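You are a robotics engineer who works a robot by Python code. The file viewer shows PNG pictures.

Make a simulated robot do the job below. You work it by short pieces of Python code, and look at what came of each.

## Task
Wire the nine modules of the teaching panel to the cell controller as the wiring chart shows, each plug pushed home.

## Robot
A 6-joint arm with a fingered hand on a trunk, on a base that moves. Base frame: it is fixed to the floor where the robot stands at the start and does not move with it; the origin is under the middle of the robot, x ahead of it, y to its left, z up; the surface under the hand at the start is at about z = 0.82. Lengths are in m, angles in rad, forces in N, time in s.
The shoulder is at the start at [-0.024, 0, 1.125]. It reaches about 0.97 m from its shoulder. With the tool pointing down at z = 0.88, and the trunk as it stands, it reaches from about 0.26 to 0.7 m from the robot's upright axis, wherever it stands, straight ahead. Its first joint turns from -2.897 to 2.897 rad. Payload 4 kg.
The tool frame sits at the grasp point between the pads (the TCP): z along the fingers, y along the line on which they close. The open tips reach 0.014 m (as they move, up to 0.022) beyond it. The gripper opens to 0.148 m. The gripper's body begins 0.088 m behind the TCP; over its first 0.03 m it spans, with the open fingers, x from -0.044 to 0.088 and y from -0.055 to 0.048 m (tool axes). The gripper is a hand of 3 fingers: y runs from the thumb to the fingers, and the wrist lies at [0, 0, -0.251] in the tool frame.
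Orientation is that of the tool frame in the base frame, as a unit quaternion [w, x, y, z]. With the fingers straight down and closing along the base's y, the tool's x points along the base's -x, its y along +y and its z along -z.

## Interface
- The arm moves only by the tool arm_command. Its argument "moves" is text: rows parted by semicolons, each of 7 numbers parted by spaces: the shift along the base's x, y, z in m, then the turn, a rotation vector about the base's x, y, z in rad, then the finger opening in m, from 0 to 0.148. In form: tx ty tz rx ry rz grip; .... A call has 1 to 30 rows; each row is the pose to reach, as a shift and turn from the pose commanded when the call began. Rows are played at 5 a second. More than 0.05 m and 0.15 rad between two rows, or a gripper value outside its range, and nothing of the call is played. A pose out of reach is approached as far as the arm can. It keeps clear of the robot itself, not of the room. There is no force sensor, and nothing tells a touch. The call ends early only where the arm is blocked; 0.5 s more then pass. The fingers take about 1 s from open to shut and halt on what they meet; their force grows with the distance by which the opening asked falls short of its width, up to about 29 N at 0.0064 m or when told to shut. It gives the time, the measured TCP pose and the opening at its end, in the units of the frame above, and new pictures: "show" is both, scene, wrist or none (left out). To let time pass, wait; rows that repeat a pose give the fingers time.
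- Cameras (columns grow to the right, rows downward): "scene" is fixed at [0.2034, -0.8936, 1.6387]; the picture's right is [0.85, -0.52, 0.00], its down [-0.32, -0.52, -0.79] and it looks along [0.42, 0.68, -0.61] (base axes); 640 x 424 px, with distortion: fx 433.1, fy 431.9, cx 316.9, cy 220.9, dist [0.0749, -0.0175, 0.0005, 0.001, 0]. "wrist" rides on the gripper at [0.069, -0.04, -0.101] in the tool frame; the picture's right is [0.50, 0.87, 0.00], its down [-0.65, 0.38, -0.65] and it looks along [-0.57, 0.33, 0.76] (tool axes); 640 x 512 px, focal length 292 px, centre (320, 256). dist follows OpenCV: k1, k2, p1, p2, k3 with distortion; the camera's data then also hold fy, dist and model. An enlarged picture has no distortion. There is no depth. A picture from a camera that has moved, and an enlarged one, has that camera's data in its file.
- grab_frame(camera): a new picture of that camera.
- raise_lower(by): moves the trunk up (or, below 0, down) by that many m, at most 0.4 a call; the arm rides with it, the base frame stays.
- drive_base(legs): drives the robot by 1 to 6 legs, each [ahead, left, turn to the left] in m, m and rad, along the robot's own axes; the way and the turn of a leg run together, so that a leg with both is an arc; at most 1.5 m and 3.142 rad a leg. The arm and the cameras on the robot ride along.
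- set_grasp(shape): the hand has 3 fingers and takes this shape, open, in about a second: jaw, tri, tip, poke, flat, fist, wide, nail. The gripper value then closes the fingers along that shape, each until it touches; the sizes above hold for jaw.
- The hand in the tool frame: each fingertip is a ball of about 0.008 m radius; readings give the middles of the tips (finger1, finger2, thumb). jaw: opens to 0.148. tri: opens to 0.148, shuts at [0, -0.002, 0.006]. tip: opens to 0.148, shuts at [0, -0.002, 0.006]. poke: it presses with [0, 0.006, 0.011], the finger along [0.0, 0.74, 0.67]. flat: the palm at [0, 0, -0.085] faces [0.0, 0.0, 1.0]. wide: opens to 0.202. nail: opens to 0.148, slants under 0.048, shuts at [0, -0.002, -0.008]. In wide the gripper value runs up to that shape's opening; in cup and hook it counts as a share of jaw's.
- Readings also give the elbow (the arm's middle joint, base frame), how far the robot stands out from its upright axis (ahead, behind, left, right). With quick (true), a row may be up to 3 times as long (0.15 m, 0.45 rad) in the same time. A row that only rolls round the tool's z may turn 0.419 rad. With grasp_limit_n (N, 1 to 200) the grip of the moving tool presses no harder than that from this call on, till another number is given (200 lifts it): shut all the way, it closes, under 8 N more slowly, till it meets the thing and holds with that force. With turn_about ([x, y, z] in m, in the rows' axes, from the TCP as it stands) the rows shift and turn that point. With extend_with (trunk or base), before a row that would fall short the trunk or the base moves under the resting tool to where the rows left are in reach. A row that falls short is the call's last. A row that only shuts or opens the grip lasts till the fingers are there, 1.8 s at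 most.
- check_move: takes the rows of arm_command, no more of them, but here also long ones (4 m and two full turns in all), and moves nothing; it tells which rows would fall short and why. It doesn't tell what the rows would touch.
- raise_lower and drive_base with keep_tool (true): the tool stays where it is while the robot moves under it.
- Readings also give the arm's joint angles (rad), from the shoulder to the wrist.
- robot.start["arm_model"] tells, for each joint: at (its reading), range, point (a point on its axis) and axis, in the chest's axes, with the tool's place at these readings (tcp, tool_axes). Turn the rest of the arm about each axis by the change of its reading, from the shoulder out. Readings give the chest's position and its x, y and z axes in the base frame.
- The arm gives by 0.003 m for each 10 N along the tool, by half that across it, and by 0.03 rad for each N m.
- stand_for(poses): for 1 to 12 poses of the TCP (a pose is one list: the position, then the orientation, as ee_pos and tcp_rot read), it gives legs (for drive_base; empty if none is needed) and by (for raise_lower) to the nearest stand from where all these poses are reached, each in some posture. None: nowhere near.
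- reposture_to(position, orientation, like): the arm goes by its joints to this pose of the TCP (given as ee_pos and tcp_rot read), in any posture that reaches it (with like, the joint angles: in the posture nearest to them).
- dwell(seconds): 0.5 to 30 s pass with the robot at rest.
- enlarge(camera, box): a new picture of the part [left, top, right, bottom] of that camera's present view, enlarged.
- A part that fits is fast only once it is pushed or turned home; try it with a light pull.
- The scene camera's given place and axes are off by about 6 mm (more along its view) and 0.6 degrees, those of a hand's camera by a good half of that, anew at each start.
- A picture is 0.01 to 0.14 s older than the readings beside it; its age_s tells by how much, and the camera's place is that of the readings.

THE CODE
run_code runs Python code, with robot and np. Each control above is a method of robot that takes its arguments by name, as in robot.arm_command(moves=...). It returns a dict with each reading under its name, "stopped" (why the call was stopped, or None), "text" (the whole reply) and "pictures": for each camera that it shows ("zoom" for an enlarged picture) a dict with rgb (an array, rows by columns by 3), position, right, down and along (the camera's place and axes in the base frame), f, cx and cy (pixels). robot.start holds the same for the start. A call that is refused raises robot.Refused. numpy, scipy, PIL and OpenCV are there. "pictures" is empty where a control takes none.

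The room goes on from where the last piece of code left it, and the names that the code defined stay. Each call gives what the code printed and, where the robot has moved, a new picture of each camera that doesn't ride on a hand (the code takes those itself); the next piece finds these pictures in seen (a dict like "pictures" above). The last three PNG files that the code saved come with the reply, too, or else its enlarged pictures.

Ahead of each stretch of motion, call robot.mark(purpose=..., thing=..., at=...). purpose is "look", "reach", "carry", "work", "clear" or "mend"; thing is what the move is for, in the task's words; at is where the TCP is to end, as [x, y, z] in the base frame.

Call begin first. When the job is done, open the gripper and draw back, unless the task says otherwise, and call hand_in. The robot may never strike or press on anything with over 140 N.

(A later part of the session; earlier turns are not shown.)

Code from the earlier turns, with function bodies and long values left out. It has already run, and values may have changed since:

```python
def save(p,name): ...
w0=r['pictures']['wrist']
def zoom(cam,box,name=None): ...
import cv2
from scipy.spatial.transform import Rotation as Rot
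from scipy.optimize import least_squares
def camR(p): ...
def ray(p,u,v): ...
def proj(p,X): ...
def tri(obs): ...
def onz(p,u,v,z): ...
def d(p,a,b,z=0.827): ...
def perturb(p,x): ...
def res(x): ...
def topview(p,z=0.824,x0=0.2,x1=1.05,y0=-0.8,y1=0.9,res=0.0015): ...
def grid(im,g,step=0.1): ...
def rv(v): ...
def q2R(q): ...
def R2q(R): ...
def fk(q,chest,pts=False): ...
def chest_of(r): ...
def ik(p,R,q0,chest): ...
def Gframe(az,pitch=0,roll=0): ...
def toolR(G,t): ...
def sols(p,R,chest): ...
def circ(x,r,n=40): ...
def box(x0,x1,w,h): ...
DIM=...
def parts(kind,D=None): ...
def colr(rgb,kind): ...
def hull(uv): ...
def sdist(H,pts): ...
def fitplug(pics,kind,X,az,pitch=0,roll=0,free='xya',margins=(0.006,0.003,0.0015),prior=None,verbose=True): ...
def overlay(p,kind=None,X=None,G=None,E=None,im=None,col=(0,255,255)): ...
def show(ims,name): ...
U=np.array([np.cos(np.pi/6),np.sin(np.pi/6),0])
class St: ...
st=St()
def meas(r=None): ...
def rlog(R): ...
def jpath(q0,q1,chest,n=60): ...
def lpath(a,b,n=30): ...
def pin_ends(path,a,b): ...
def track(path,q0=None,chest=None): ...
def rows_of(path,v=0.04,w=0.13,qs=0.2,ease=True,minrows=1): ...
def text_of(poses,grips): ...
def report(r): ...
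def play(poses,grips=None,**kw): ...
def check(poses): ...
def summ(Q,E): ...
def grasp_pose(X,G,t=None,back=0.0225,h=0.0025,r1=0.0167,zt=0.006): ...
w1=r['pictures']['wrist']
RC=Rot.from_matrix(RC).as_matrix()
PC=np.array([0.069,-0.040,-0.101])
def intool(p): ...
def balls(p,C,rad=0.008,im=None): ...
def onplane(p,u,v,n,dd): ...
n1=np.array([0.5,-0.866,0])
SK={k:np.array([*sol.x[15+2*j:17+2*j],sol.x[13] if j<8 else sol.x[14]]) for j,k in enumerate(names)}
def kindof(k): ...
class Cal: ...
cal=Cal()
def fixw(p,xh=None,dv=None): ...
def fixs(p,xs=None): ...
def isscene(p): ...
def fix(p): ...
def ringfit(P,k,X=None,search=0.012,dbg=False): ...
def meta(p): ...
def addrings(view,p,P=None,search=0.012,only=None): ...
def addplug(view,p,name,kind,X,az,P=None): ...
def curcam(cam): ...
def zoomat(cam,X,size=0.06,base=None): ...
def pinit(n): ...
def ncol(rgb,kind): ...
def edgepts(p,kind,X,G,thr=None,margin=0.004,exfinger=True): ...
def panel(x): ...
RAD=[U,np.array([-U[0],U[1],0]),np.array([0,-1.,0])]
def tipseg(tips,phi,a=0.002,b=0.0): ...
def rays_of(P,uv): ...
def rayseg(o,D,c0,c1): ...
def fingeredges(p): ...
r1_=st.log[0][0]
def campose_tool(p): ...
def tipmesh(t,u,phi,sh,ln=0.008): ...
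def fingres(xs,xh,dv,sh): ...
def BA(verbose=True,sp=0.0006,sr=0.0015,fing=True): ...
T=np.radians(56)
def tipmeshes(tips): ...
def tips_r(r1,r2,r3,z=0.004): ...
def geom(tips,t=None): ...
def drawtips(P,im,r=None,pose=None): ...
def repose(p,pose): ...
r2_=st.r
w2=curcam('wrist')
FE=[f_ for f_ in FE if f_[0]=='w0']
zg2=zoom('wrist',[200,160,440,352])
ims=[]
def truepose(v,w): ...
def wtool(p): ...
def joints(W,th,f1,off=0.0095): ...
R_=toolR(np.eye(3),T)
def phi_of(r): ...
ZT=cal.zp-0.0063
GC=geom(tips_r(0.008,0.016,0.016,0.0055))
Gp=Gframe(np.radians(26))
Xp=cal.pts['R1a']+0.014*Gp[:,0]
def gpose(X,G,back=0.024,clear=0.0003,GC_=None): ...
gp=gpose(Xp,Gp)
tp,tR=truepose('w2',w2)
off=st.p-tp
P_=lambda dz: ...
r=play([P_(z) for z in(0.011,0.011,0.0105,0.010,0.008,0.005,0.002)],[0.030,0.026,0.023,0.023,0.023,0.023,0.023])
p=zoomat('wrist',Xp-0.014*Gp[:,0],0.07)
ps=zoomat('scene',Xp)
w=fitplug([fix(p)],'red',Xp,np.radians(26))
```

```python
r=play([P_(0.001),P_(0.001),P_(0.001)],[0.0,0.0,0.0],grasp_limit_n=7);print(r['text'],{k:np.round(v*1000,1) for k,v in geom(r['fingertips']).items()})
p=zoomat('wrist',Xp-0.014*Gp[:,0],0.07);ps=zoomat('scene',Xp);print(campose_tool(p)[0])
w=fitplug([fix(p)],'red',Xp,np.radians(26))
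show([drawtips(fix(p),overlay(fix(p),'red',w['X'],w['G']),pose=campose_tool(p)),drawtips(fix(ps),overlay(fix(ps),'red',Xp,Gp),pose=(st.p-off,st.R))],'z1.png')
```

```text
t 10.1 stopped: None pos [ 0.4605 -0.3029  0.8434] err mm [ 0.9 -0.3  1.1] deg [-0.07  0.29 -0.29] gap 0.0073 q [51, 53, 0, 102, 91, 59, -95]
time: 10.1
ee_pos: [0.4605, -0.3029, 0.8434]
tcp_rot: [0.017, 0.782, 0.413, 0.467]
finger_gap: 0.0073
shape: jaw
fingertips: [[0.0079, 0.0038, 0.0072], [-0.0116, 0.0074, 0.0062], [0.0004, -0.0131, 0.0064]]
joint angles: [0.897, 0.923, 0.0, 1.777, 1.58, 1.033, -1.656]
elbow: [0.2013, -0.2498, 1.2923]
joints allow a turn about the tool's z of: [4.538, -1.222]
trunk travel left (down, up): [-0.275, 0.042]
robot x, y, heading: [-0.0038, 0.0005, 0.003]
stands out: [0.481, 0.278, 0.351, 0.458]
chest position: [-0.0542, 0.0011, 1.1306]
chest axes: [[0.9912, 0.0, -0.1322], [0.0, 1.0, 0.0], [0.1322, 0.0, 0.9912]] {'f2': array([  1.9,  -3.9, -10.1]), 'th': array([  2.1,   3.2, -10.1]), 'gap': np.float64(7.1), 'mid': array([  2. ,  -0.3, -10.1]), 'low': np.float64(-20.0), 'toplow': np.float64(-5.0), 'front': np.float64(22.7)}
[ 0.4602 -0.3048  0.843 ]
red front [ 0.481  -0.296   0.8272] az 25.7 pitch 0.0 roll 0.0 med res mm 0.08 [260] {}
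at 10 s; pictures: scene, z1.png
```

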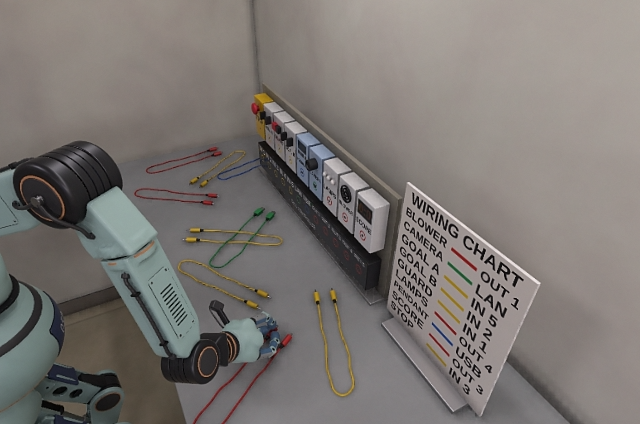

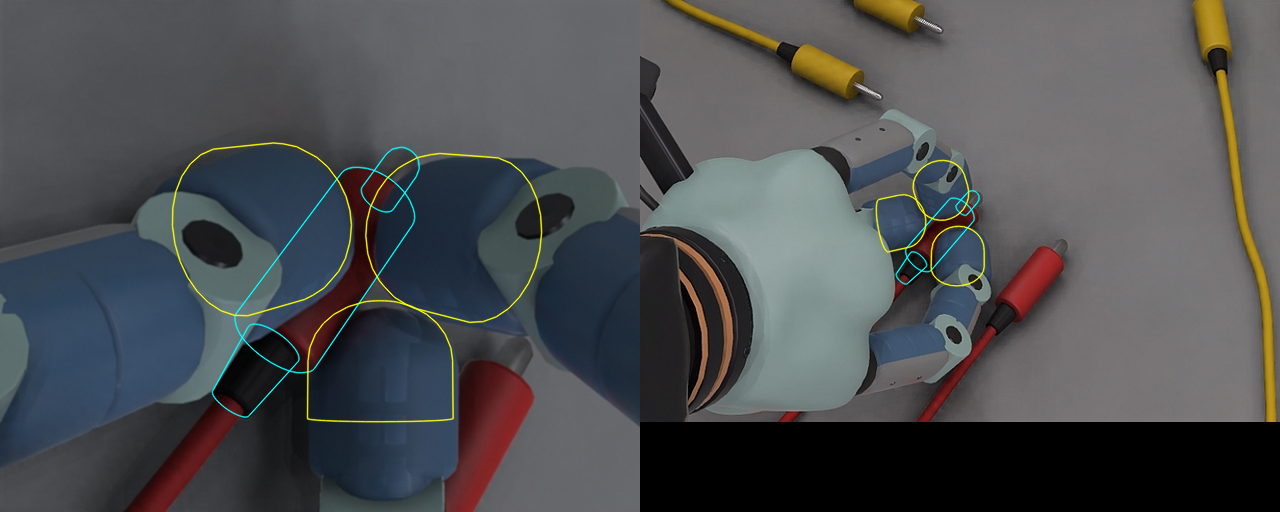

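```python
robot.mark(purpose='carry',thing='red lead, first plug',at=[float(x) for x in SK['OUT3']+[-0.022,0,0.016]])
r=play([P_(z) for z in(0.005,0.012,0.02,0.026)]);print(r['fingertips'])
Xh=Xp+[0,0,0.025]
p=zoomat('wrist',Xh-0.014*Gp[:,0],0.07);ps=zoomat('scene',Xh);print(campose_tool(p)[0])
show([overlay(fix(p)),overlay(fix(ps))],'z1.png')
show([overlay(fix(p),'red',Xh,Gp),overlay(fix(ps),'red',Xh,Gp)],'z2.png')
```

```text
t 11.4 stopped: None pos [ 0.4588 -0.3043  0.8666] err mm [-0.8 -1.7 -0.7] deg [-0.04  0.29 -0.1 ] gap 0.0002 q [52, 50, 0, 103, 89, 59, -93]
[[0.0054, 0.0041, 0.0079], [-0.0072, 0.0037, 0.0078], [0.0, -0.0073, 0.0062]]
[ 0.4595 -0.3031  0.8692]
at 12 s; pictures: scene, z1.png, z2.png
```

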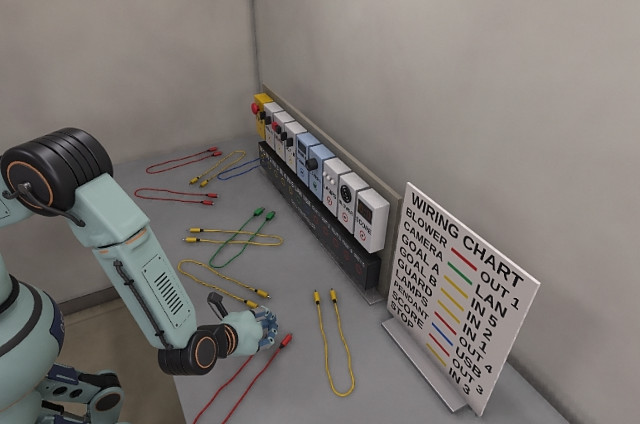

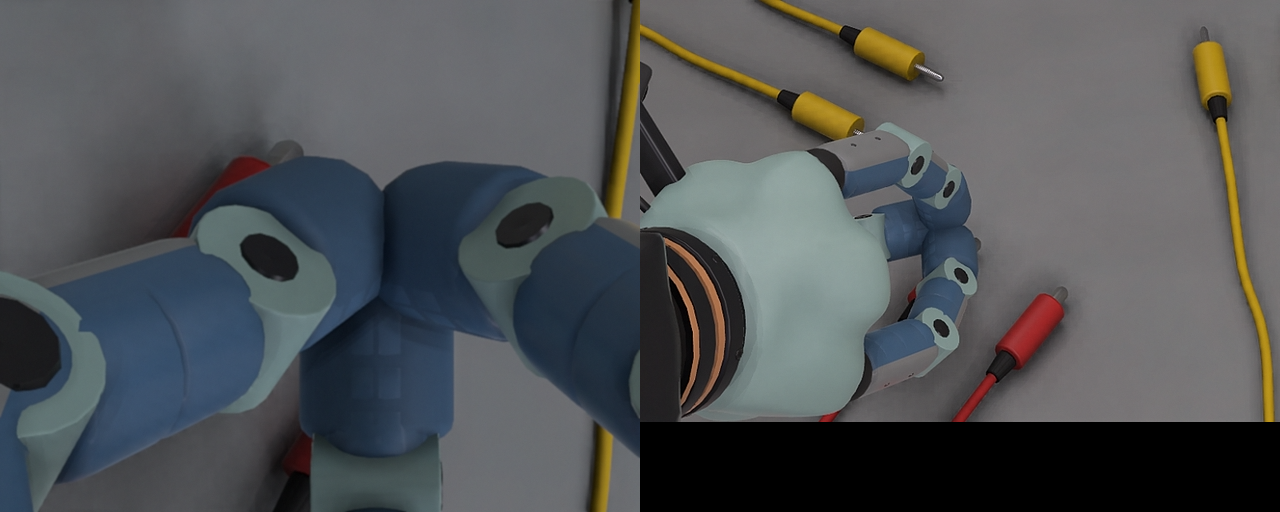

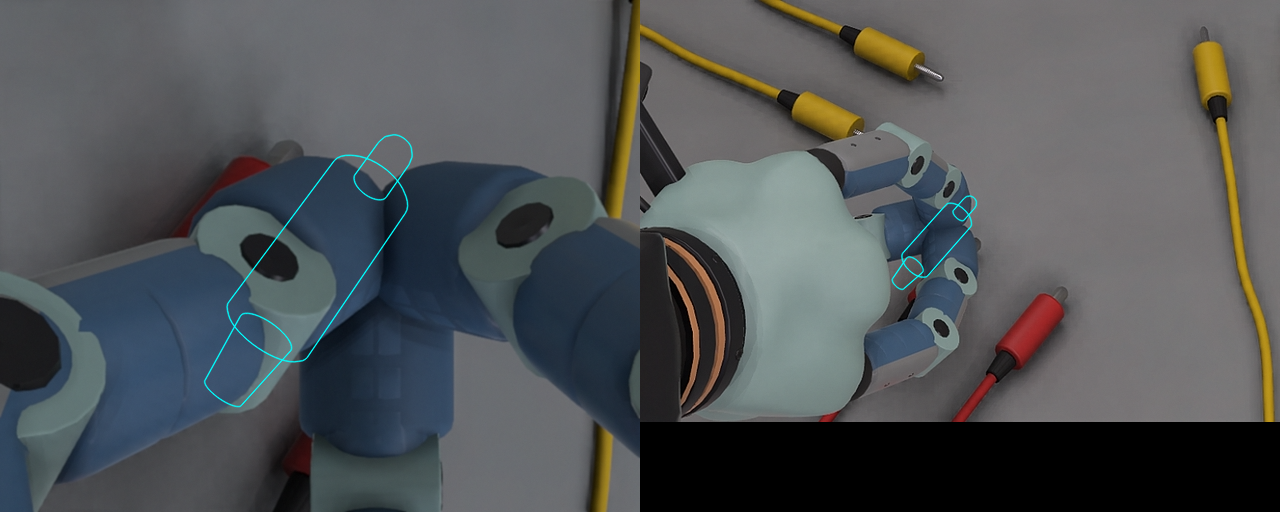

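```python
robot.mark(purpose='mend',thing='red lead, first plug',at=[float(x) for x in gp[0]])
r=play([P_(z) for z in(0.026,0.024,0.02,0.014,0.012)],[0.024]*5);print(r['fingertips'])
p=zoomat('wrist',Xp-0.014*Gp[:,0],0.07);ps=zoomat('scene',Xp);print(campose_tool(p)[0])
w=fitplug([fix(p)],'red',Xp,np.radians(26));w_s=fitplug([fix(ps)],'red',Xp,np.radians(26));print(Xp)
show([drawtips(fix(p),overlay(fix(p),'red',w['X'],w['G']),pose=campose_tool(p)),drawtips(fix(ps),overlay(fix(ps),'red',Xp,Gp),pose=(st.p-off,st.R))],'z1.png')
```

```text
t 14.0 stopped: None pos [ 0.4579 -0.3042  0.8532] err mm [-1.7 -1.6 -0.1] deg [ 0.03  0.2  -0.37] gap 0.0246 q [52, 52, 0, 103, 90, 59, -94]
[[0.0176, 0.0102, 0.006], [-0.0168, 0.0098, 0.006], [0.0004, -0.0192, 0.0054]]
[ 0.459  -0.3028  0.8545]
red front [ 0.4816 -0.2932  0.8272] az 25.7 pitch 0.0 roll 0.0 med res mm 0.04 [433] {}
red front [ 0.481  -0.2939  0.8272] az 25.8 pitch 0.0 roll 0.0 med res mm 0.05 [169] {}
[ 0.4801 -0.2939  0.8272]
at 14 s; pictures: scene, z1.png
```

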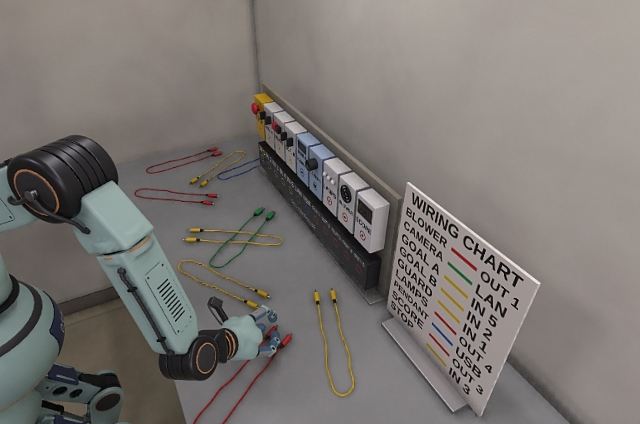

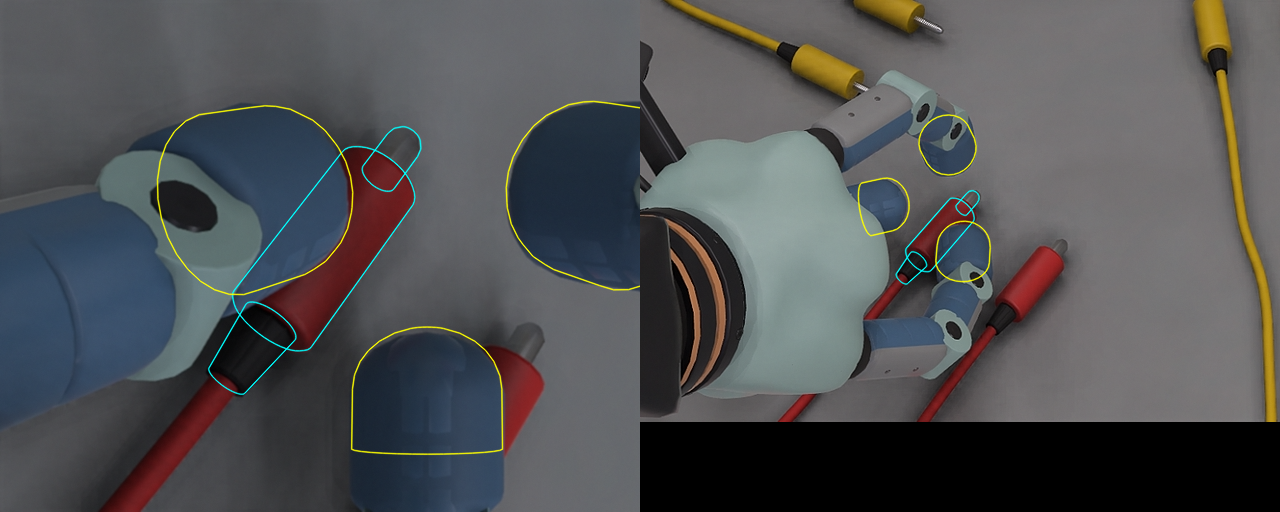

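```python
def avgpose():
    w=curcam('wrist');a_=campose_tool(w);b_=meas();c_=fk(st.r['joint angles'],chest_of(st.r))
    p=(a_[0]+b_[0]+st.p)/3;R=Rot.from_matrix(np.array([a_[1],b_[1],c_[1]])).mean().as_matrix();return p,R
def at_pose(p,pose): return fixw(repose(p,pose))
def pnp(obs,pose0,sp=0.001,sr=0.002):
    def f(x):
        pose=(pose0[0]+x[:3],rv(x[3:])@pose0[1]);r=[x[:3]/sp,x[3:]/sr]
        for p,X,uv,sg in obs:
            P=at_pose(p,pose);r.append((proj(P,X)-uv)*((X-P['position'])@P['along'])/P['f']/sg)
        return np.concatenate(r)
    s=least_squares(f,np.zeros(6),loss='soft_l1',f_scale=2,x_scale=0.001);return pose0[0]+s.x[:3],rv(s.x[3:])@pose0[1]
def locate(plugs=(),rings=()):
    pose=avgpose();obs=[]
    for n in plugs:
        k,_,az=pinit(n);p=zoomat('wrist',cal.pts[n],0.06);P=at_pose(p,pose);w=fitplug([P],k,cal.pts[n]+0.014*Gframe(az)[:,0],az,margins=(0.004,0.002,0.001),verbose=False)
        obs.append((p,cal.pts[n],proj(P,w['X']-0.014*w['G'][:,0]),0.0002))
    for k in rings:
        p=zoomat('wrist',SK[k],0.05);o=ringfit(at_pose(p,pose),k,search=0.006)
        if o and o['res']<0.15: obs.append((p,SK[k],o['uv'],0.00015))
    tp=pnp(obs,pose);print('true',tp[0],'true-cmd mm',np.round((tp[0]-st.p)*1000,2),np.round(np.degrees(rlog(tp[1]@st.R.T)),2),len(obs));return tp
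tp=locate(['Y0a','Y0b','Y1b','R1b'],['OUT4','OUT5'])
Xp=np.array([0.481,-0.2939,0.8272]);Gp=Gframe(np.radians(25.8));gp=gpose(Xp,Gp);off=st.p-tp[0];print(gp[0],off)
r=play([P_(z) for z in(0.006,0.002,-0.001)]);print(r['fingertips'])
tp=locate(['Y0a','Y0b','Y1b','R1b'],['OUT4','OUT5']);g_=geom(r['fingertips']);print('lowest',tp[0][2]+g_['low'],ZT)
p=zoomat('wrist',Xp-0.014*Gp[:,0],0.07);ps=zoomat('scene',Xp)
show([drawtips(at_pose(p,tp),overlay(at_pose(p,tp),'red',Xp,Gp),pose=tp),drawtips(fix(ps),overlay(fix(ps),'red',Xp,Gp),pose=tp)],'z1.png')
```

```text
true [ 0.4589 -0.3035  0.8537] true-cmd mm [-0.69 -0.82  0.42] [-0.03  0.22 -0.19] 6
[ 0.4606 -0.3038  0.8421] [ 0.0007  0.0008 -0.0004]
t 14.8 stopped: None pos [ 0.4614 -0.3032  0.8417] err mm [ 0.1 -0.3  1. ] deg [-0.07  0.29 -0.09] gap 0.0249 q [51, 53, 0, 102, 91, 59, -95]
[[0.0176, 0.0102, 0.006], [-0.0168, 0.0098, 0.006], [0.0004, -0.0192, 0.0054]]
true [ 0.4612 -0.3033  0.8405] true-cmd mm [-0.06 -0.35 -0.17] [ 0.01  0.17 -0.09] 6
lowest 0.8179186915368772 0.8208550547806828
at 15 s; pictures: scene, z1.png
```

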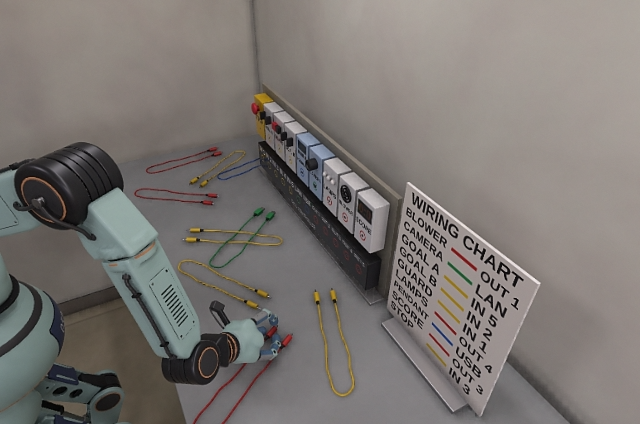

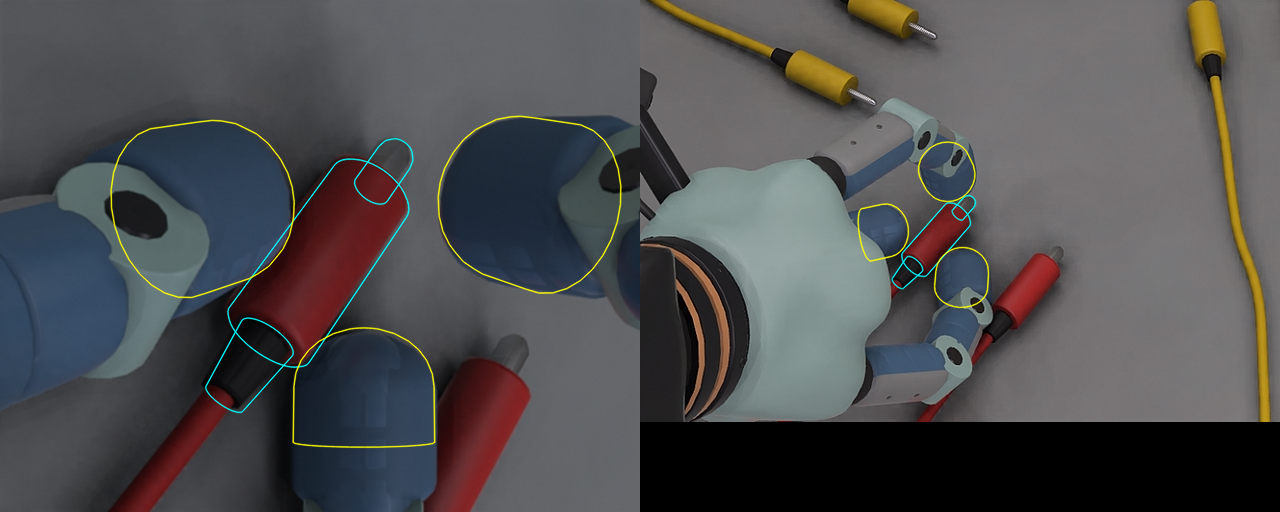

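```python
r=play([P_(-0.002),P_(-0.0027),P_(-0.0027),P_(-0.0027),P_(-0.0027)],[0.016,0.009,0.009,0.009,0.009],grasp_limit_n=7);print(r['fingertips'])
tp=locate(['Y0a','Y0b','Y1b','R1b'],['OUT4','OUT5']);print('ball centres',[np.round(tp[0]+tp[1]@np.array(t_),4) for t_ in r['fingertips']])
p=zoomat('wrist',Xp-0.014*Gp[:,0],0.07);ps=zoomat('scene',Xp)
show([drawtips(at_pose(p,tp),overlay(at_pose(p,tp),'red',Xp,Gp),pose=tp),drawtips(fix(ps),overlay(fix(ps),'red',Xp,Gp),pose=tp)],'z1.png')
```

```text
t 16.3 stopped: None pos [ 0.4605 -0.3041  0.8385] err mm [-0.8 -1.2 -0.5] deg [-0.07  0.29 -0.09] gap 0.0178 q [51, 54, 0, 101, 91, 59, -95]
[[0.0087, 0.0049, 0.0028], [-0.0109, 0.007, 0.0037], [-0.0001, -0.0146, 0.0036]]
true [ 0.4616 -0.3041  0.8391] true-cmd mm [ 0.28 -1.12  0.08] [-0.04  0.23 -0.04] 6
ball centres [array([ 0.4687, -0.3005,  0.8457]), array([ 0.4663, -0.3145,  0.8321]), array([ 0.455 , -0.2932,  0.8309])]
at 16 s; pictures: scene, z1.png
```

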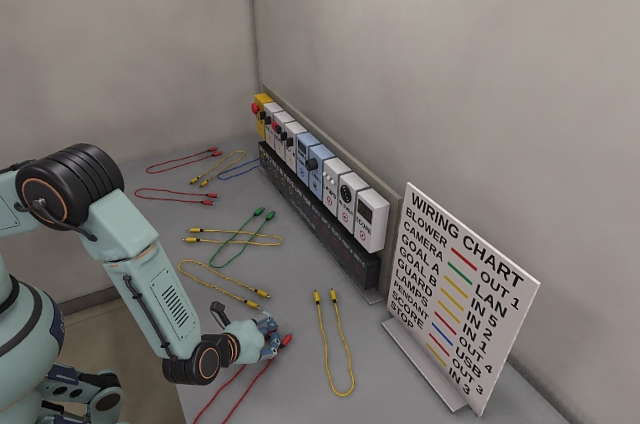

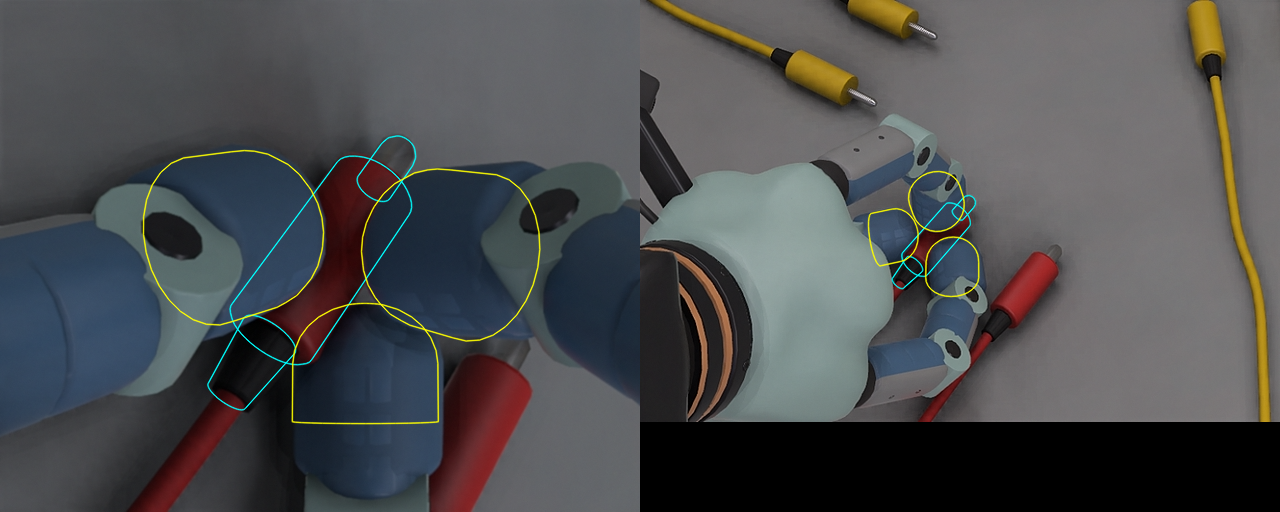

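```python
robot.mark(purpose='carry',thing='red lead, first plug',at=[float(x) for x in SK['OUT3']+[-0.022,0,0.016]])
r=play([P_(z) for z in(-0.0027,-0.0027,0.001,0.007,0.013)]);print(r['fingertips'])
tp=locate(['Y0a','Y0b','Y1b','R1b'],['OUT4','OUT5']);print('ball centres',[np.round(tp[0]+tp[1]@np.array(t_),4) for t_ in r['fingertips']])
Xh=Xp+[0,0,0.0157]
p=zoomat('wrist',Xh-0.014*Gp[:,0],0.07);ps=zoomat('scene',Xh)
show([drawtips(at_pose(p,tp),overlay(at_pose(p,tp),'red',Xh,Gp),pose=tp),drawtips(fix(ps),overlay(fix(ps),'red',Xh,Gp),pose=tp)],'z1.png')
```

```text
t 17.8 stopped: None pos [ 0.4628 -0.3036  0.8536] err mm [ 1.5 -0.7 -1.1] deg [-0.07  0.29 -0.09] gap 0.0135 q [51, 52, 0, 102, 90, 59, -94]
[[0.0037, 0.0024, 0.001], [-0.0102, 0.0074, 0.0047], [0.0007, -0.013, 0.0051]]
true [ 0.462  -0.304   0.8551] true-cmd mm [ 0.72 -1.1   0.4 ] [-0.04  0.41  0.08] 6
ball centres [array([ 0.4651, -0.3028,  0.8582]), array([ 0.4679, -0.314 ,  0.8482]), array([ 0.4577, -0.2932,  0.8474])]
at 18 s; pictures: scene, z1.png
```

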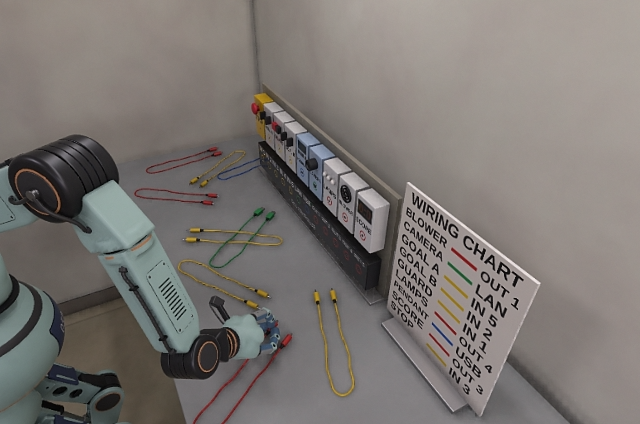

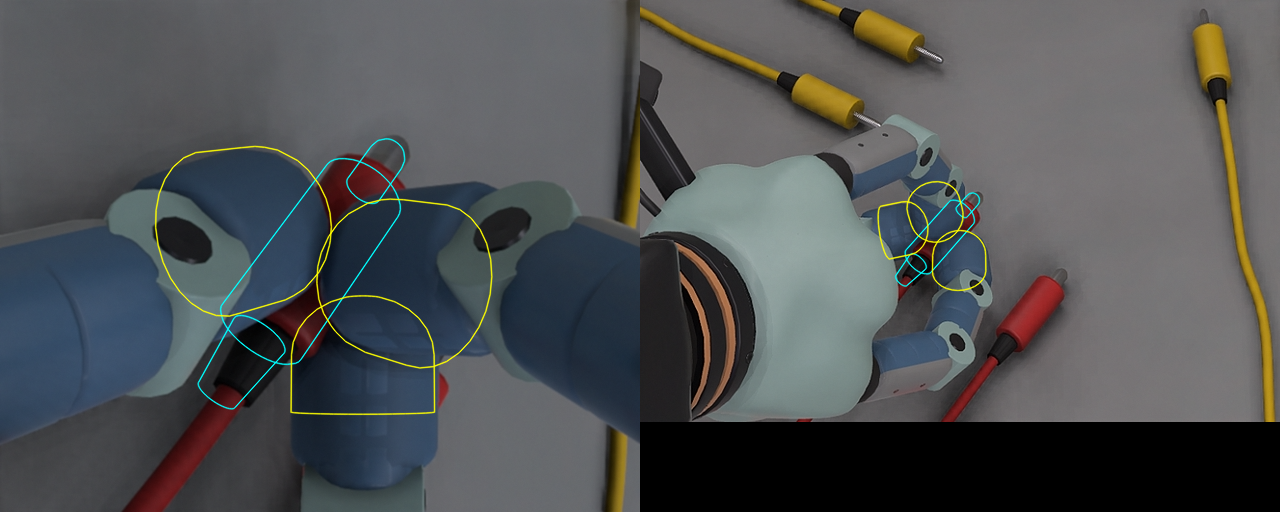

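```python
REL=dict(r0=0.004,r1=0.0028,l=0.010)
def parts(kind,D=None):
    D=D or DIM[kind];L=D['L'];RL=D.get('rel',REL)
    rel=np.r_[circ(-L,RL['r0']),circ(-L-RL['l'],RL['r1'])]
    if 'r' in D:
        b=0.0004
        body=np.r_[circ(0,D['r']-b),circ(-b,D['r']),circ(-L+b,D['r']),circ(-L,D['r']-b)]
        pr=D['pr'];pin=np.concatenate([circ(0,pr)]+[circ(D['pl']-pr+pr*np.sin(a),pr*np.cos(a)) for a in np.linspace(0,1.55,6)])
    else:
        b=D.get('b',0.001)
        body=np.r_[box(-L,0,D['w']-2*b,D['h']-2*b),box(-L+b,-b,D['w'],D['h']-2*b),box(-L+b,-b,D['w']-2*b,D['h'])];pin=box(0,D['pl'],D['pw'],D['ph'])
    return body,pin,rel
def fingermask(p):
    a=cv2.GaussianBlur(np.asarray(p['rgb']).astype(np.float32),(0,0),1.0);R,G,B=a[...,0],a[...,1],a[...,2]
    blue=(B-R>0.28*B)&(B>G+2)&(B>22)&(G>R+0.25*(B-R));teal=(G-R>0.1*G)&(G>=B-4)&(G>50)&(B>R+0.4*(G-R))&(G-R<0.35*G)
    return cv2.morphologyEx((blue|teal).astype(np.uint8),cv2.MORPH_OPEN,np.ones((3,3),np.uint8))
def contour_samples(H,step):
    A=H;B=np.roll(H,-1,0);E=B-A;l=np.linalg.norm(E,axis=1);s=np.r_[0,np.cumsum(l)];ss=np.arange(step/2,s[-1],step);i=np.searchsorted(s,ss)-1
    P=A[i]+E[i]*((ss-s[i])/l[i])[:,None];n=np.stack([E[i,1],-E[i,0]],1)/l[i][:,None]
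    if np.mean(np.sum((P-H.mean(0))*n,1))<0:n=-n
    return P,n
def partedges(p,kind,X,G,margin,use):
    if '_fm' not in p:
        p['_fm']=cv2.distanceTransform(1-fingermask(p),cv2.DIST_L2,3);a=np.asarray(p['rgb']).astype(np.float32)
        p['_L']=cv2.GaussianBlur(np.log(a.max(2)+20),(0,0),0.8)
    if '_c'+kind not in p: p['_c'+kind]=cv2.GaussianBlur(ncol(p['rgb'],kind),(0,0),0.8)
    sc=p['f']/((X-p['position'])@p['along']);Hs=[hull(proj(p,X+q@G.T)) for q in parts(kind)];out=[]
    h,w=p['_L'].shape;m=max(2.0,margin*sc);ts=np.arange(-m-1.5,m+1.51,0.5)
    for j,nm in enumerate('bpr'):
        if nm not in use: out.append(np.zeros((0,2)));continue
        P,n=contour_samples(Hs[j],max(1.5,0.0004*sc));k=np.ones(len(P),bool)
        for jj in range(3):
            if jj!=j: k&=sdist(Hs[jj],P)>max(1.5,0.0005*sc)
        if j==2:
            ax=proj(p,X-G[:,0]*0.05)-proj(p,X);ax/=np.linalg.norm(ax);k&=np.abs(n@ax)<0.5
        k&=(P[:,0]>m+3)&(P[:,0]<w-m-3)&(P[:,1]>m+3)&(P[:,1]<h-m-3);P,n=P[k],n[k]
        if not len(P): out.append(np.zeros((0,2)));continue
        S=(P[:,None]+ts[None,:,None]*n[:,None]-0.5).astype(np.float32)
        pr=cv2.remap(p['_c'+kind] if j==0 else p['_L'],S[...,0],S[...,1],cv2.INTER_LINEAR);g=pr[:,4:]-pr[:,:-4];tg=ts[2:-2]
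        g=-g if j==0 else (np.abs(g) if j==1 else g)
        i=(g*np.exp(-(tg/m)**2*0.5)).argmax(1);r_=np.arange(len(P));gm=g[r_,i];ok=(i>0)&(i<len(tg)-1);i=np.clip(i,1,len(tg)-2)
        den=g[r_,i-1]-2*g[r_,i]+g[r_,i+1];t=tg[i]+0.5*np.clip(0.5*(g[r_,i-1]-g[r_,i+1])/np.where(den<-1e-9,den,-1e9),-1,1)
        Q=P+t[:,None]*n;ok&=gm>(7,0.05,0.10)[j]
        if j==2: ok&=pr[r_,np.maximum(i-2,0)]<np.log(75)
        if not(kind=='blue' and j==0 and False):
            for dd in(0,3):
                q=Q+n*dd;ok&=p['_fm'][np.clip(q[:,1].astype(int),0,h-1),np.clip(q[:,0].astype(int),0,w-1)]>2.5
        out.append(Q[ok])
    return out
def fit3(pics,kind,X,G,use='bpr',margins=(0.003,0.002,0.001,0.0006),sp=0.003,sr=0.15,dims=None,verbose=True,lock=None):
    X0,G0=X.copy(),G.copy();x=np.zeros(6+len(dims or []));rnd='r' in DIM[kind]
    def get(x):
        D=dict(DIM[kind]);D['rel']=dict(D.get('rel',REL))
        for k,v in zip(dims or [],x[6:]):
            if k in D: D[k]+=v
            else: D['rel'][k]+=v
        return X0+G0@x[:3],G0@rv(x[3:6]),D
    sg=np.r_[np.ones(3)*sp,(1e-4 if rnd else sr),sr,sr,np.ones(len(dims or []))*0.002]
    for i in lock or []: sg[i]=1e-5
    for it,mg in enumerate(margins):
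        X_,G_,D=get(x);old=DIM[kind];DIM[kind]=D
        try: E=[partedges(p,kind,X_,G_,mg,use if (it>0 or use=='p') else use.replace('p','')) for p in pics]
        finally: DIM[kind]=old
        def f(x):
            X_,G_,D=get(x);ps_=parts(kind,D);r=[]
            for p,e in zip(pics,E):
                sc=p['f']/((X_-p['position'])@p['along'])
                for q,ee in zip(ps_,e):
                    if len(ee): r.append(sdist(hull(proj(p,X_+q@G_.T)),ee)/sc*1000)
            return np.concatenate(r+[x/sg*0.3])
        s=least_squares(f,x,loss='cauchy',f_scale=max(0.12,mg*200),x_scale=np.r_[[0.001]*3,[0.04]*3,[0.001]*len(dims or [])],max_nfev=40);x=s.x
    X_,G_,D=get(x);az=np.arctan2(G_[1,0],G_[0,0]);pt=np.arcsin(G_[2,0]);ro=np.arctan2(G_[2,1],G_[2,2])
    sd=np.sqrt(np.diag(np.linalg.inv(s.jac.T@s.jac+1e-9*np.eye(len(x)))))*0.3
    if verbose: print(kind,'front',X_,'az %.1f pitch %.1f roll %.1f'%tuple(np.degrees([az,pt,ro])),'res %.2f'%np.median(np.abs(s.fun)),[[len(q) for q in e] for e in E],'sd mm',np.round(sd[:3]*1000,2),'deg',np.round(np.degrees(sd[3:6]),1),{k:round(D[k] if k in D else D['rel'][k],5) for k in dims or []})
    return dict(X=X_,G=G_,E=E,a=az,p=pt,D=D,sd=sd)
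def ov(P,kind,w,i=0,crop=None):
    im=overlay(P,kind,w['X'],w['G'])
    for e in w['E'][i]:
        for u_,v_ in e: im[int(v_),int(u_)]=(255,0,255)
    if crop:
        c=proj(P,w['X']-0.008*w['G'][:,0]).astype(int);x0=np.clip(c[0]-crop,0,im.shape[1]-2*crop);y0=np.clip(c[1]-crop,0,im.shape[0]-2*crop);im=cv2.resize(im[y0:y0+2*crop,x0:x0+2*crop],(512,512),interpolation=cv2.INTER_CUBIC)
    return im
for n in('Y1b','Y0b'):
    p_=zoomat('wrist',cal.pts[n],0.08);az=pinit(n)[2]
    w=fit3([at_pose(p_,tp),fix(zoomat('scene',cal.pts[n]))],'yellow',cal.pts[n]+0.014*Gframe(az)[:,0],Gframe(az),dims=['L','r','pl','pr','r0','r1'])
Pw,Ps=at_pose(p,tp),fix(ps)
w=fit3([Pw,Ps],'red',Xh+[0.001,0,0],Gp,dims=['pl','pr'])
show([ov(Pw,'red',w,0),ov(Ps,'red',w,1,80)],'z1.png')
for t_ in st.r['fingertips']: print(w['G'].T@(tp[0]+tp[1]@np.array(t_)-w['X']))
```

```text
yellow front [ 0.4725 -0.2154  0.8272] az -62.3 pitch -0.6 roll 0.0 res 0.03 [[140, 76, 0], [110, 30, 21]] sd mm [0.09 0.14 0.17] deg [0.  0.9 0.6] {'L': np.float64(0.02784), 'r': np.float64(0.00651), 'pl': np.float64(0.01261), 'pr': np.float64(0.00091), 'r0': np.float64(0.00403), 'r1': np.float64(0.00287)}
yellow front [ 0.6182 -0.2528  0.8273] az 65.9 pitch 0.0 roll -0.0 res 0.06 [[181, 58, 41], [98, 19, 15]] sd mm [0.09 0.06 0.06] deg [0.  0.2 0.2] {'L': np.float64(0.02806), 'r': np.float64(0.00642), 'pl': np.float64(0.01351), 'pr': np.float64(0.00174), 'r0': np.float64(0.00406), 'r1': np.float64(0.00295)}
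red front [ 0.4831 -0.2938  0.8425] az 27.6 pitch -0.1 roll 0.0 res 0.03 [[33, 31, 38], [18, 22, 23]] sd mm [0.12 0.05 0.09] deg [0.  0.2 0.1] {'pl': np.float64(0.00928), 'pr': np.float64(0.00261)}
[-0.0202  0.0004  0.0156]
[-0.0228 -0.0108  0.0056]
[-0.0223  0.0123  0.0048]
at 18 s; pictures: z1.png
```

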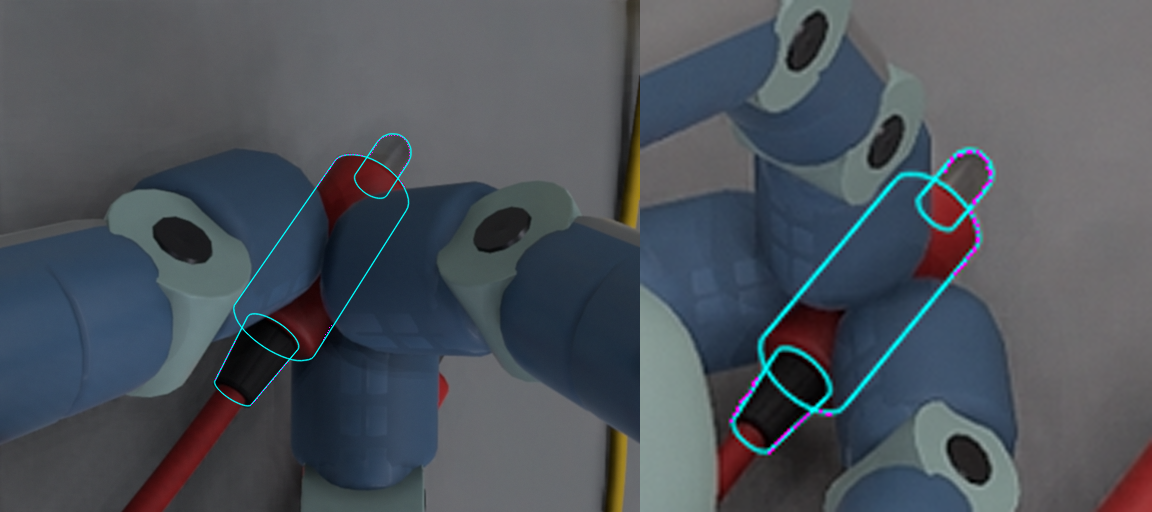

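```python
DIM['red'].update(r=0.0064,pl=0.0093,pr=0.00265);DIM['yellow'].update(r=0.0064,pl=0.0137,pr=0.00172);REL.update(r0=0.00403,r1=0.0029)
robot.mark(purpose='mend',thing='red lead, first plug',at=[float(x) for x in P_(-0.006)[0]])
r=play([P_(z) for z in(0.005,-0.001,-0.0025,-0.0025,-0.0025,-0.004,-0.0058,-0.0058,-0.0058,-0.0058)],[0.009,0.009,0.009,0.022,0.022,0.016,0.009,0.009,0.009,0.009]);print(r['fingertips'])
tp=locate(['Y0a','Y0b','Y1b','R1b'],['OUT4','OUT5']);print('ball centres',[np.round(tp[0]+tp[1]@np.array(t_),4) for t_ in r['fingertips']])
def inhand(kind,X,G,tp,name='z1.png',**kw):
    p=zoomat('wrist',X-0.012*G[:,0],0.065);ps=zoomat('scene',X);Pw,Ps=at_pose(p,tp),fix(ps)
    w=fit3([Pw,Ps],kind,X,G,**kw);show([ov(Pw,kind,w,0),ov(Ps,kind,w,1,80)],name)
    print('tips rel plug mm',[np.round(w['G'].T@(tp[0]+tp[1]@np.array(t_)-w['X'])*1000,1).tolist() for t_ in st.r['fingertips']]);return w
w=inhand('red',np.array([0.482,-0.294,0.8272]),Gframe(np.radians(27)),tp)
```

```text
t 20.8 stopped: None pos [ 0.4612 -0.3038  0.8377] err mm [-0.1 -0.9  1.8] deg [0.1  0.33 0.07] gap 0.0186 q [51, 54, 0, 101, 91, 59, -95]
[[0.0073, 0.004, 0.0016], [-0.011, 0.0078, 0.0034], [-0.0001, -0.0144, 0.0037]]
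true [ 0.4614 -0.3042  0.8371] true-cmd mm [ 0.07 -1.23  1.21] [ 0.08  0.22 -0.  ] 6
ball centres [array([ 0.4667, -0.3014,  0.8431]), array([ 0.4664, -0.3153,  0.8305]), array([ 0.455 , -0.2934,  0.829 ])]
red front [ 0.4826 -0.2931  0.8269] az 28.9 pitch 0.0 roll -0.0 res 0.05 [[57, 31, 22], [21, 18, 19]] sd mm [0.1  0.06 0.1 ] deg [0.  0.2 0.2] {}
tips rel plug mm [[-18.0, 0.4, 16.2], [-25.0, -11.6, 3.6], [-24.3, 13.1, 2.2]]
at 21 s; pictures: scene, z1.png
```

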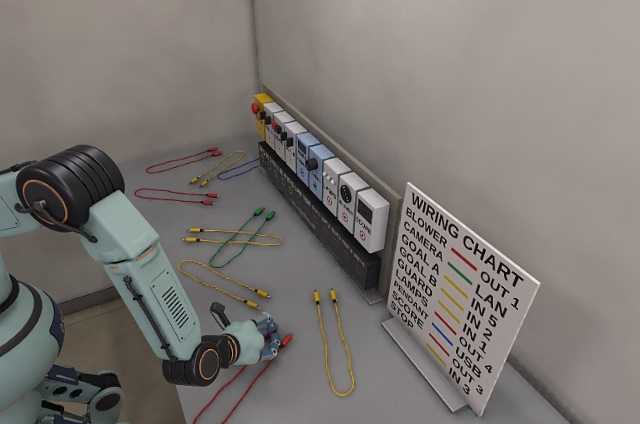

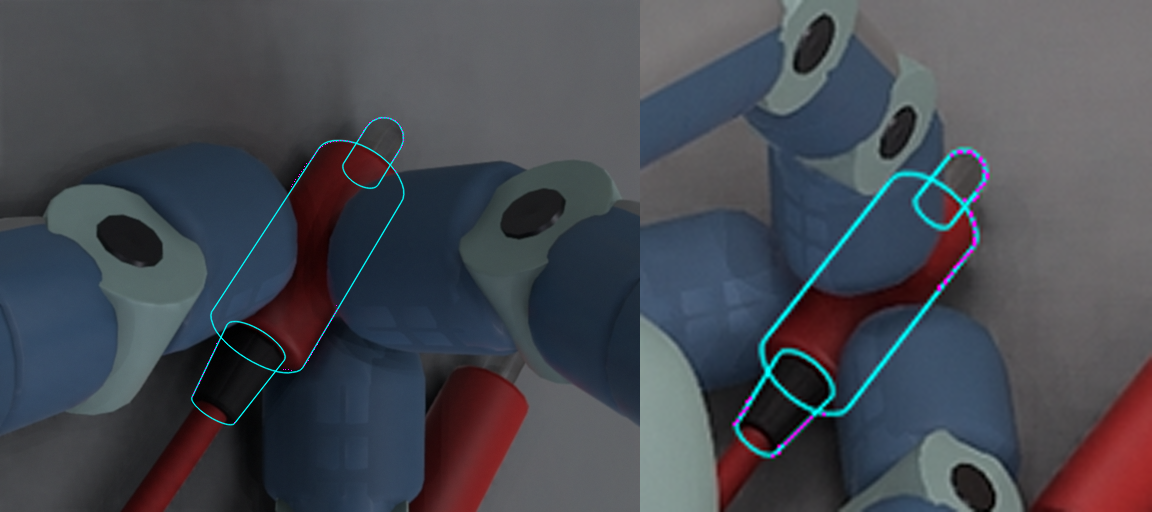

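```python
robot.mark(purpose='carry',thing='red lead, first plug',at=[float(x) for x in SK['OUT3']+[-0.022,0,0.012]])
def rel(w,tp): return tp[1].T@(w['X']-tp[0]),tp[1].T@w['G']
def absol(h,tp): return tp[0]+tp[1]@h[0],tp[1]@h[1]
H=rel(w,tp)
r=play([P_(z) for z in(-0.003,0.004,0.014,0.024,0.03)],grasp_limit_n=15);print(r['fingertips'])
tp=locate(['Y0a','Y0b','Y1b','R1b'],['OUT4','OUT5'])
w=inhand('red',*absol(H,tp),tp);H=rel(w,tp)
```

```text
t 22.3 stopped: None pos [ 0.4622 -0.304   0.8721] err mm [ 0.9 -1.1  0.4] deg [-0.07  0.29 -0.09] gap 0.0123 q [52, 49, 0, 103, 89, 59, -92]
[[0.0058, 0.0035, 0.0035], [-0.0084, 0.0032, 0.0037], [-0.0009, -0.0109, 0.0044]]
true [ 0.4621 -0.3045  0.873 ] true-cmd mm [ 0.77 -1.52  1.35] [-0.09  0.53  0.08] 6
red front [ 0.4832 -0.2934  0.8627] az 29.0 pitch -0.3 roll 0.0 res 0.00 [[0, 0, 0], [0, 0, 0]] sd mm [3. 3. 3.] deg [0.  8.6 8.6] {}
tips rel plug mm [[-17.3, 0.1, 13.9], [-24.5, -6.3, 3.4], [-23.3, 9.6, 2.6]]
at 22 s; pictures: scene, z1.png
```

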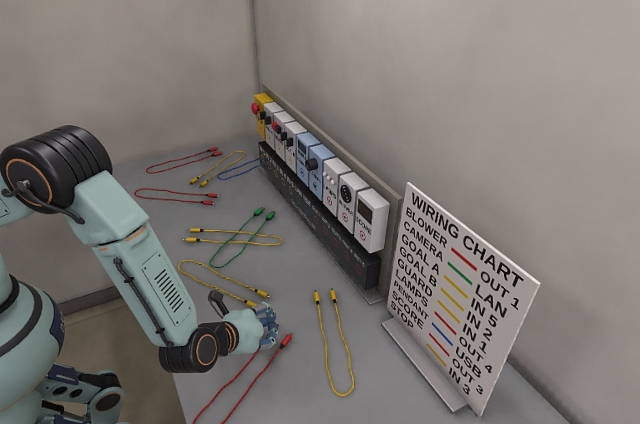

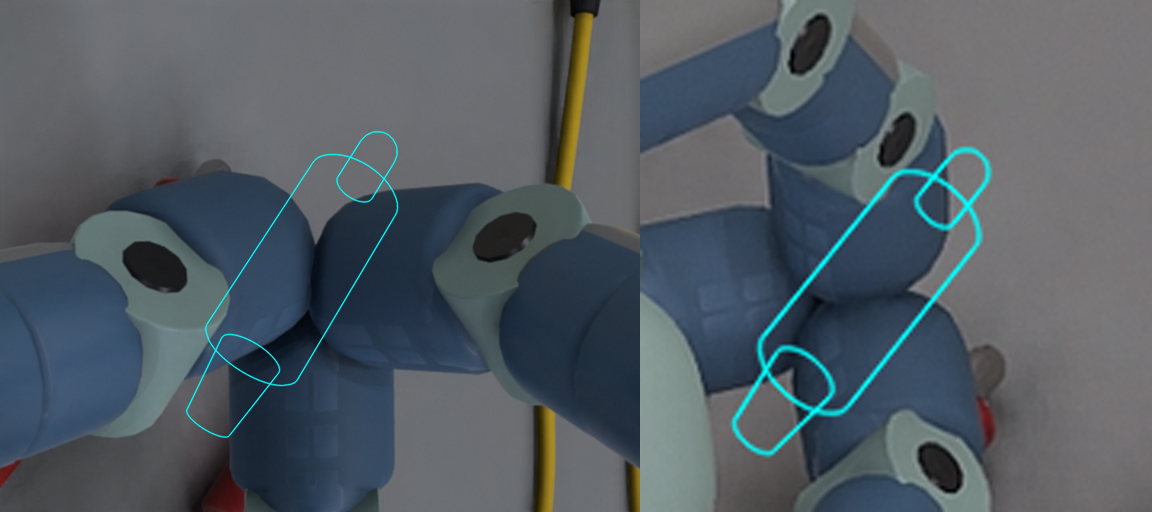

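```python
robot.mark(purpose='mend',thing='red lead, first plug',at=[float(x) for x in P_(-0.005)[0]])
r=play([P_(z) for z in(0.03,0.026,0.02,0.014,0.012)],[0.023]*5,grasp_limit_n=7);print(r['fingertips'])
tp=locate(['Y0a','Y0b','Y1b'],['OUT4','OUT5'])
p=zoomat('wrist',Xp-0.014*Gp[:,0],0.08);ps=zoomat('scene',Xp)
w=fitplug([at_pose(p,tp),fix(ps)],'red',Xp,np.radians(27),margins=(0.008,0.005,0.003,0.001))
w=inhand('red',w['X'],w['G'],tp)
```

```text
t 24.2 stopped: None pos [ 0.4618 -0.3043  0.853 ] err mm [ 0.5 -1.4 -0.7] deg [-0.07  0.29 -0.09] gap 0.022 q [51, 52, 0, 102, 90, 59, -94]
[[0.016, 0.0094, 0.0061], [-0.0168, 0.0094, 0.0055], [-0.0008, -0.0191, 0.0056]]
true [ 0.4624 -0.3036  0.8535] true-cmd mm [ 1.14 -0.69 -0.21] [-0.02  0.22 -0.  ] 5
red front [ 0.4832 -0.2937  0.8272] az 27.6 pitch 0.0 roll 0.0 med res mm 0.07 [375, 170] {}
red front [ 0.4835 -0.2937  0.8269] az 27.9 pitch 0.1 roll -0.0 res 0.03 [[94, 30, 39], [70, 22, 24]] sd mm [0.07 0.05 0.08] deg [0.  0.2 0.1] {}
tips rel plug mm [[-7.7, 0.4, 38.5], [-24.8, -15.4, 15.3], [-23.8, 17.3, 15.0]]
at 24 s; pictures: scene, z1.png
```

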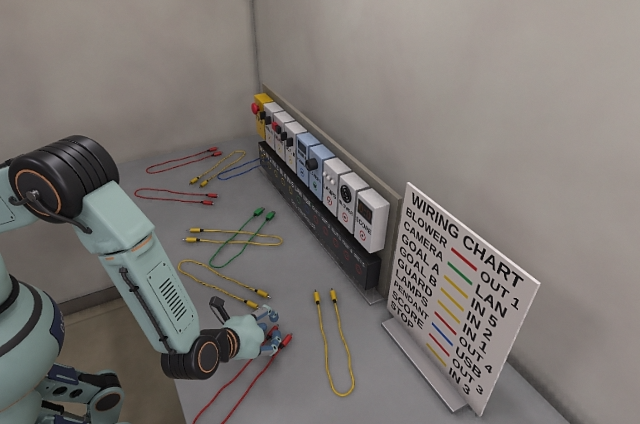

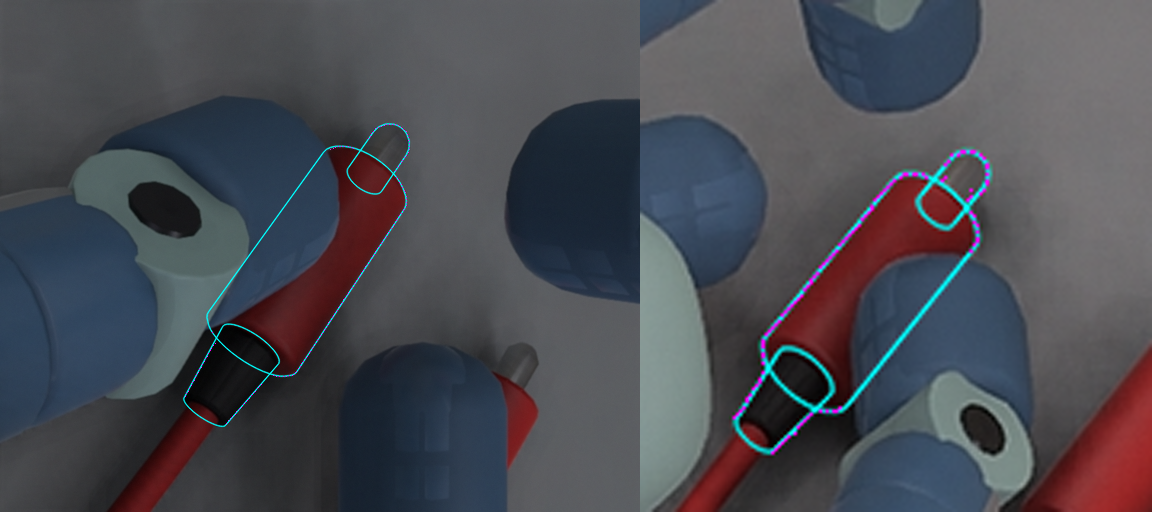

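```python
Xp=w['X'].copy();Gp=Gframe(np.radians(27.8));off=np.array([-0.0006,0.0010,0.0])
def gpose(X,G,back=0.0207,z=0.8360):
    p=X-back*G[:,0];p[2]=z;return p,toolR(G,T)
gp=gpose(Xp,Gp);print(gp[0])
r=play([P_(z) for z in(0.011,0.006,0.0035,0.0015,0,0,0,0,0,0.003,0.010,0.02,0.026)],[0.023,0.023,0.023,0.017,0.011]+[0.011]*8,grasp_limit_n=5);print(r['fingertips'])
tp=locate(['Y0a','Y0b','Y1b','R1b'],['OUT4','OUT5'])
w=inhand('red',Xp+[0,0,0.025],Gp,tp);H=rel(w,tp)
```

```text
[ 0.4652 -0.3034  0.836 ]
t 27.2 stopped: None pos [ 0.4653 -0.3042  0.8625] err mm [ 0.7 -1.8  0.5] deg [0.05 0.36 0.08] gap 0.015 q [51, 51, 0, 101, 87, 60, -92]
[[0.0099, 0.0052, 0.0044], [-0.0118, 0.0078, 0.005], [0.0, -0.0148, 0.0059]]
true [ 0.4652 -0.3048  0.8648] true-cmd mm [ 0.68 -2.36  2.77] [-0.    0.66  0.25] 6
red front [ 0.4846 -0.2953  0.853 ] az 27.5 pitch -0.2 roll -0.0 res 0.07 [[60, 20, 41], [28, 15, 15]] sd mm [0.1  0.06 0.1 ] deg [0.  0.2 0.1] {}
tips rel plug mm [[-11.6, 1.1, 18.4], [-20.8, -12.0, 3.6], [-20.9, 13.5, 2.3]]
at 27 s; pictures: scene, z1.png
```

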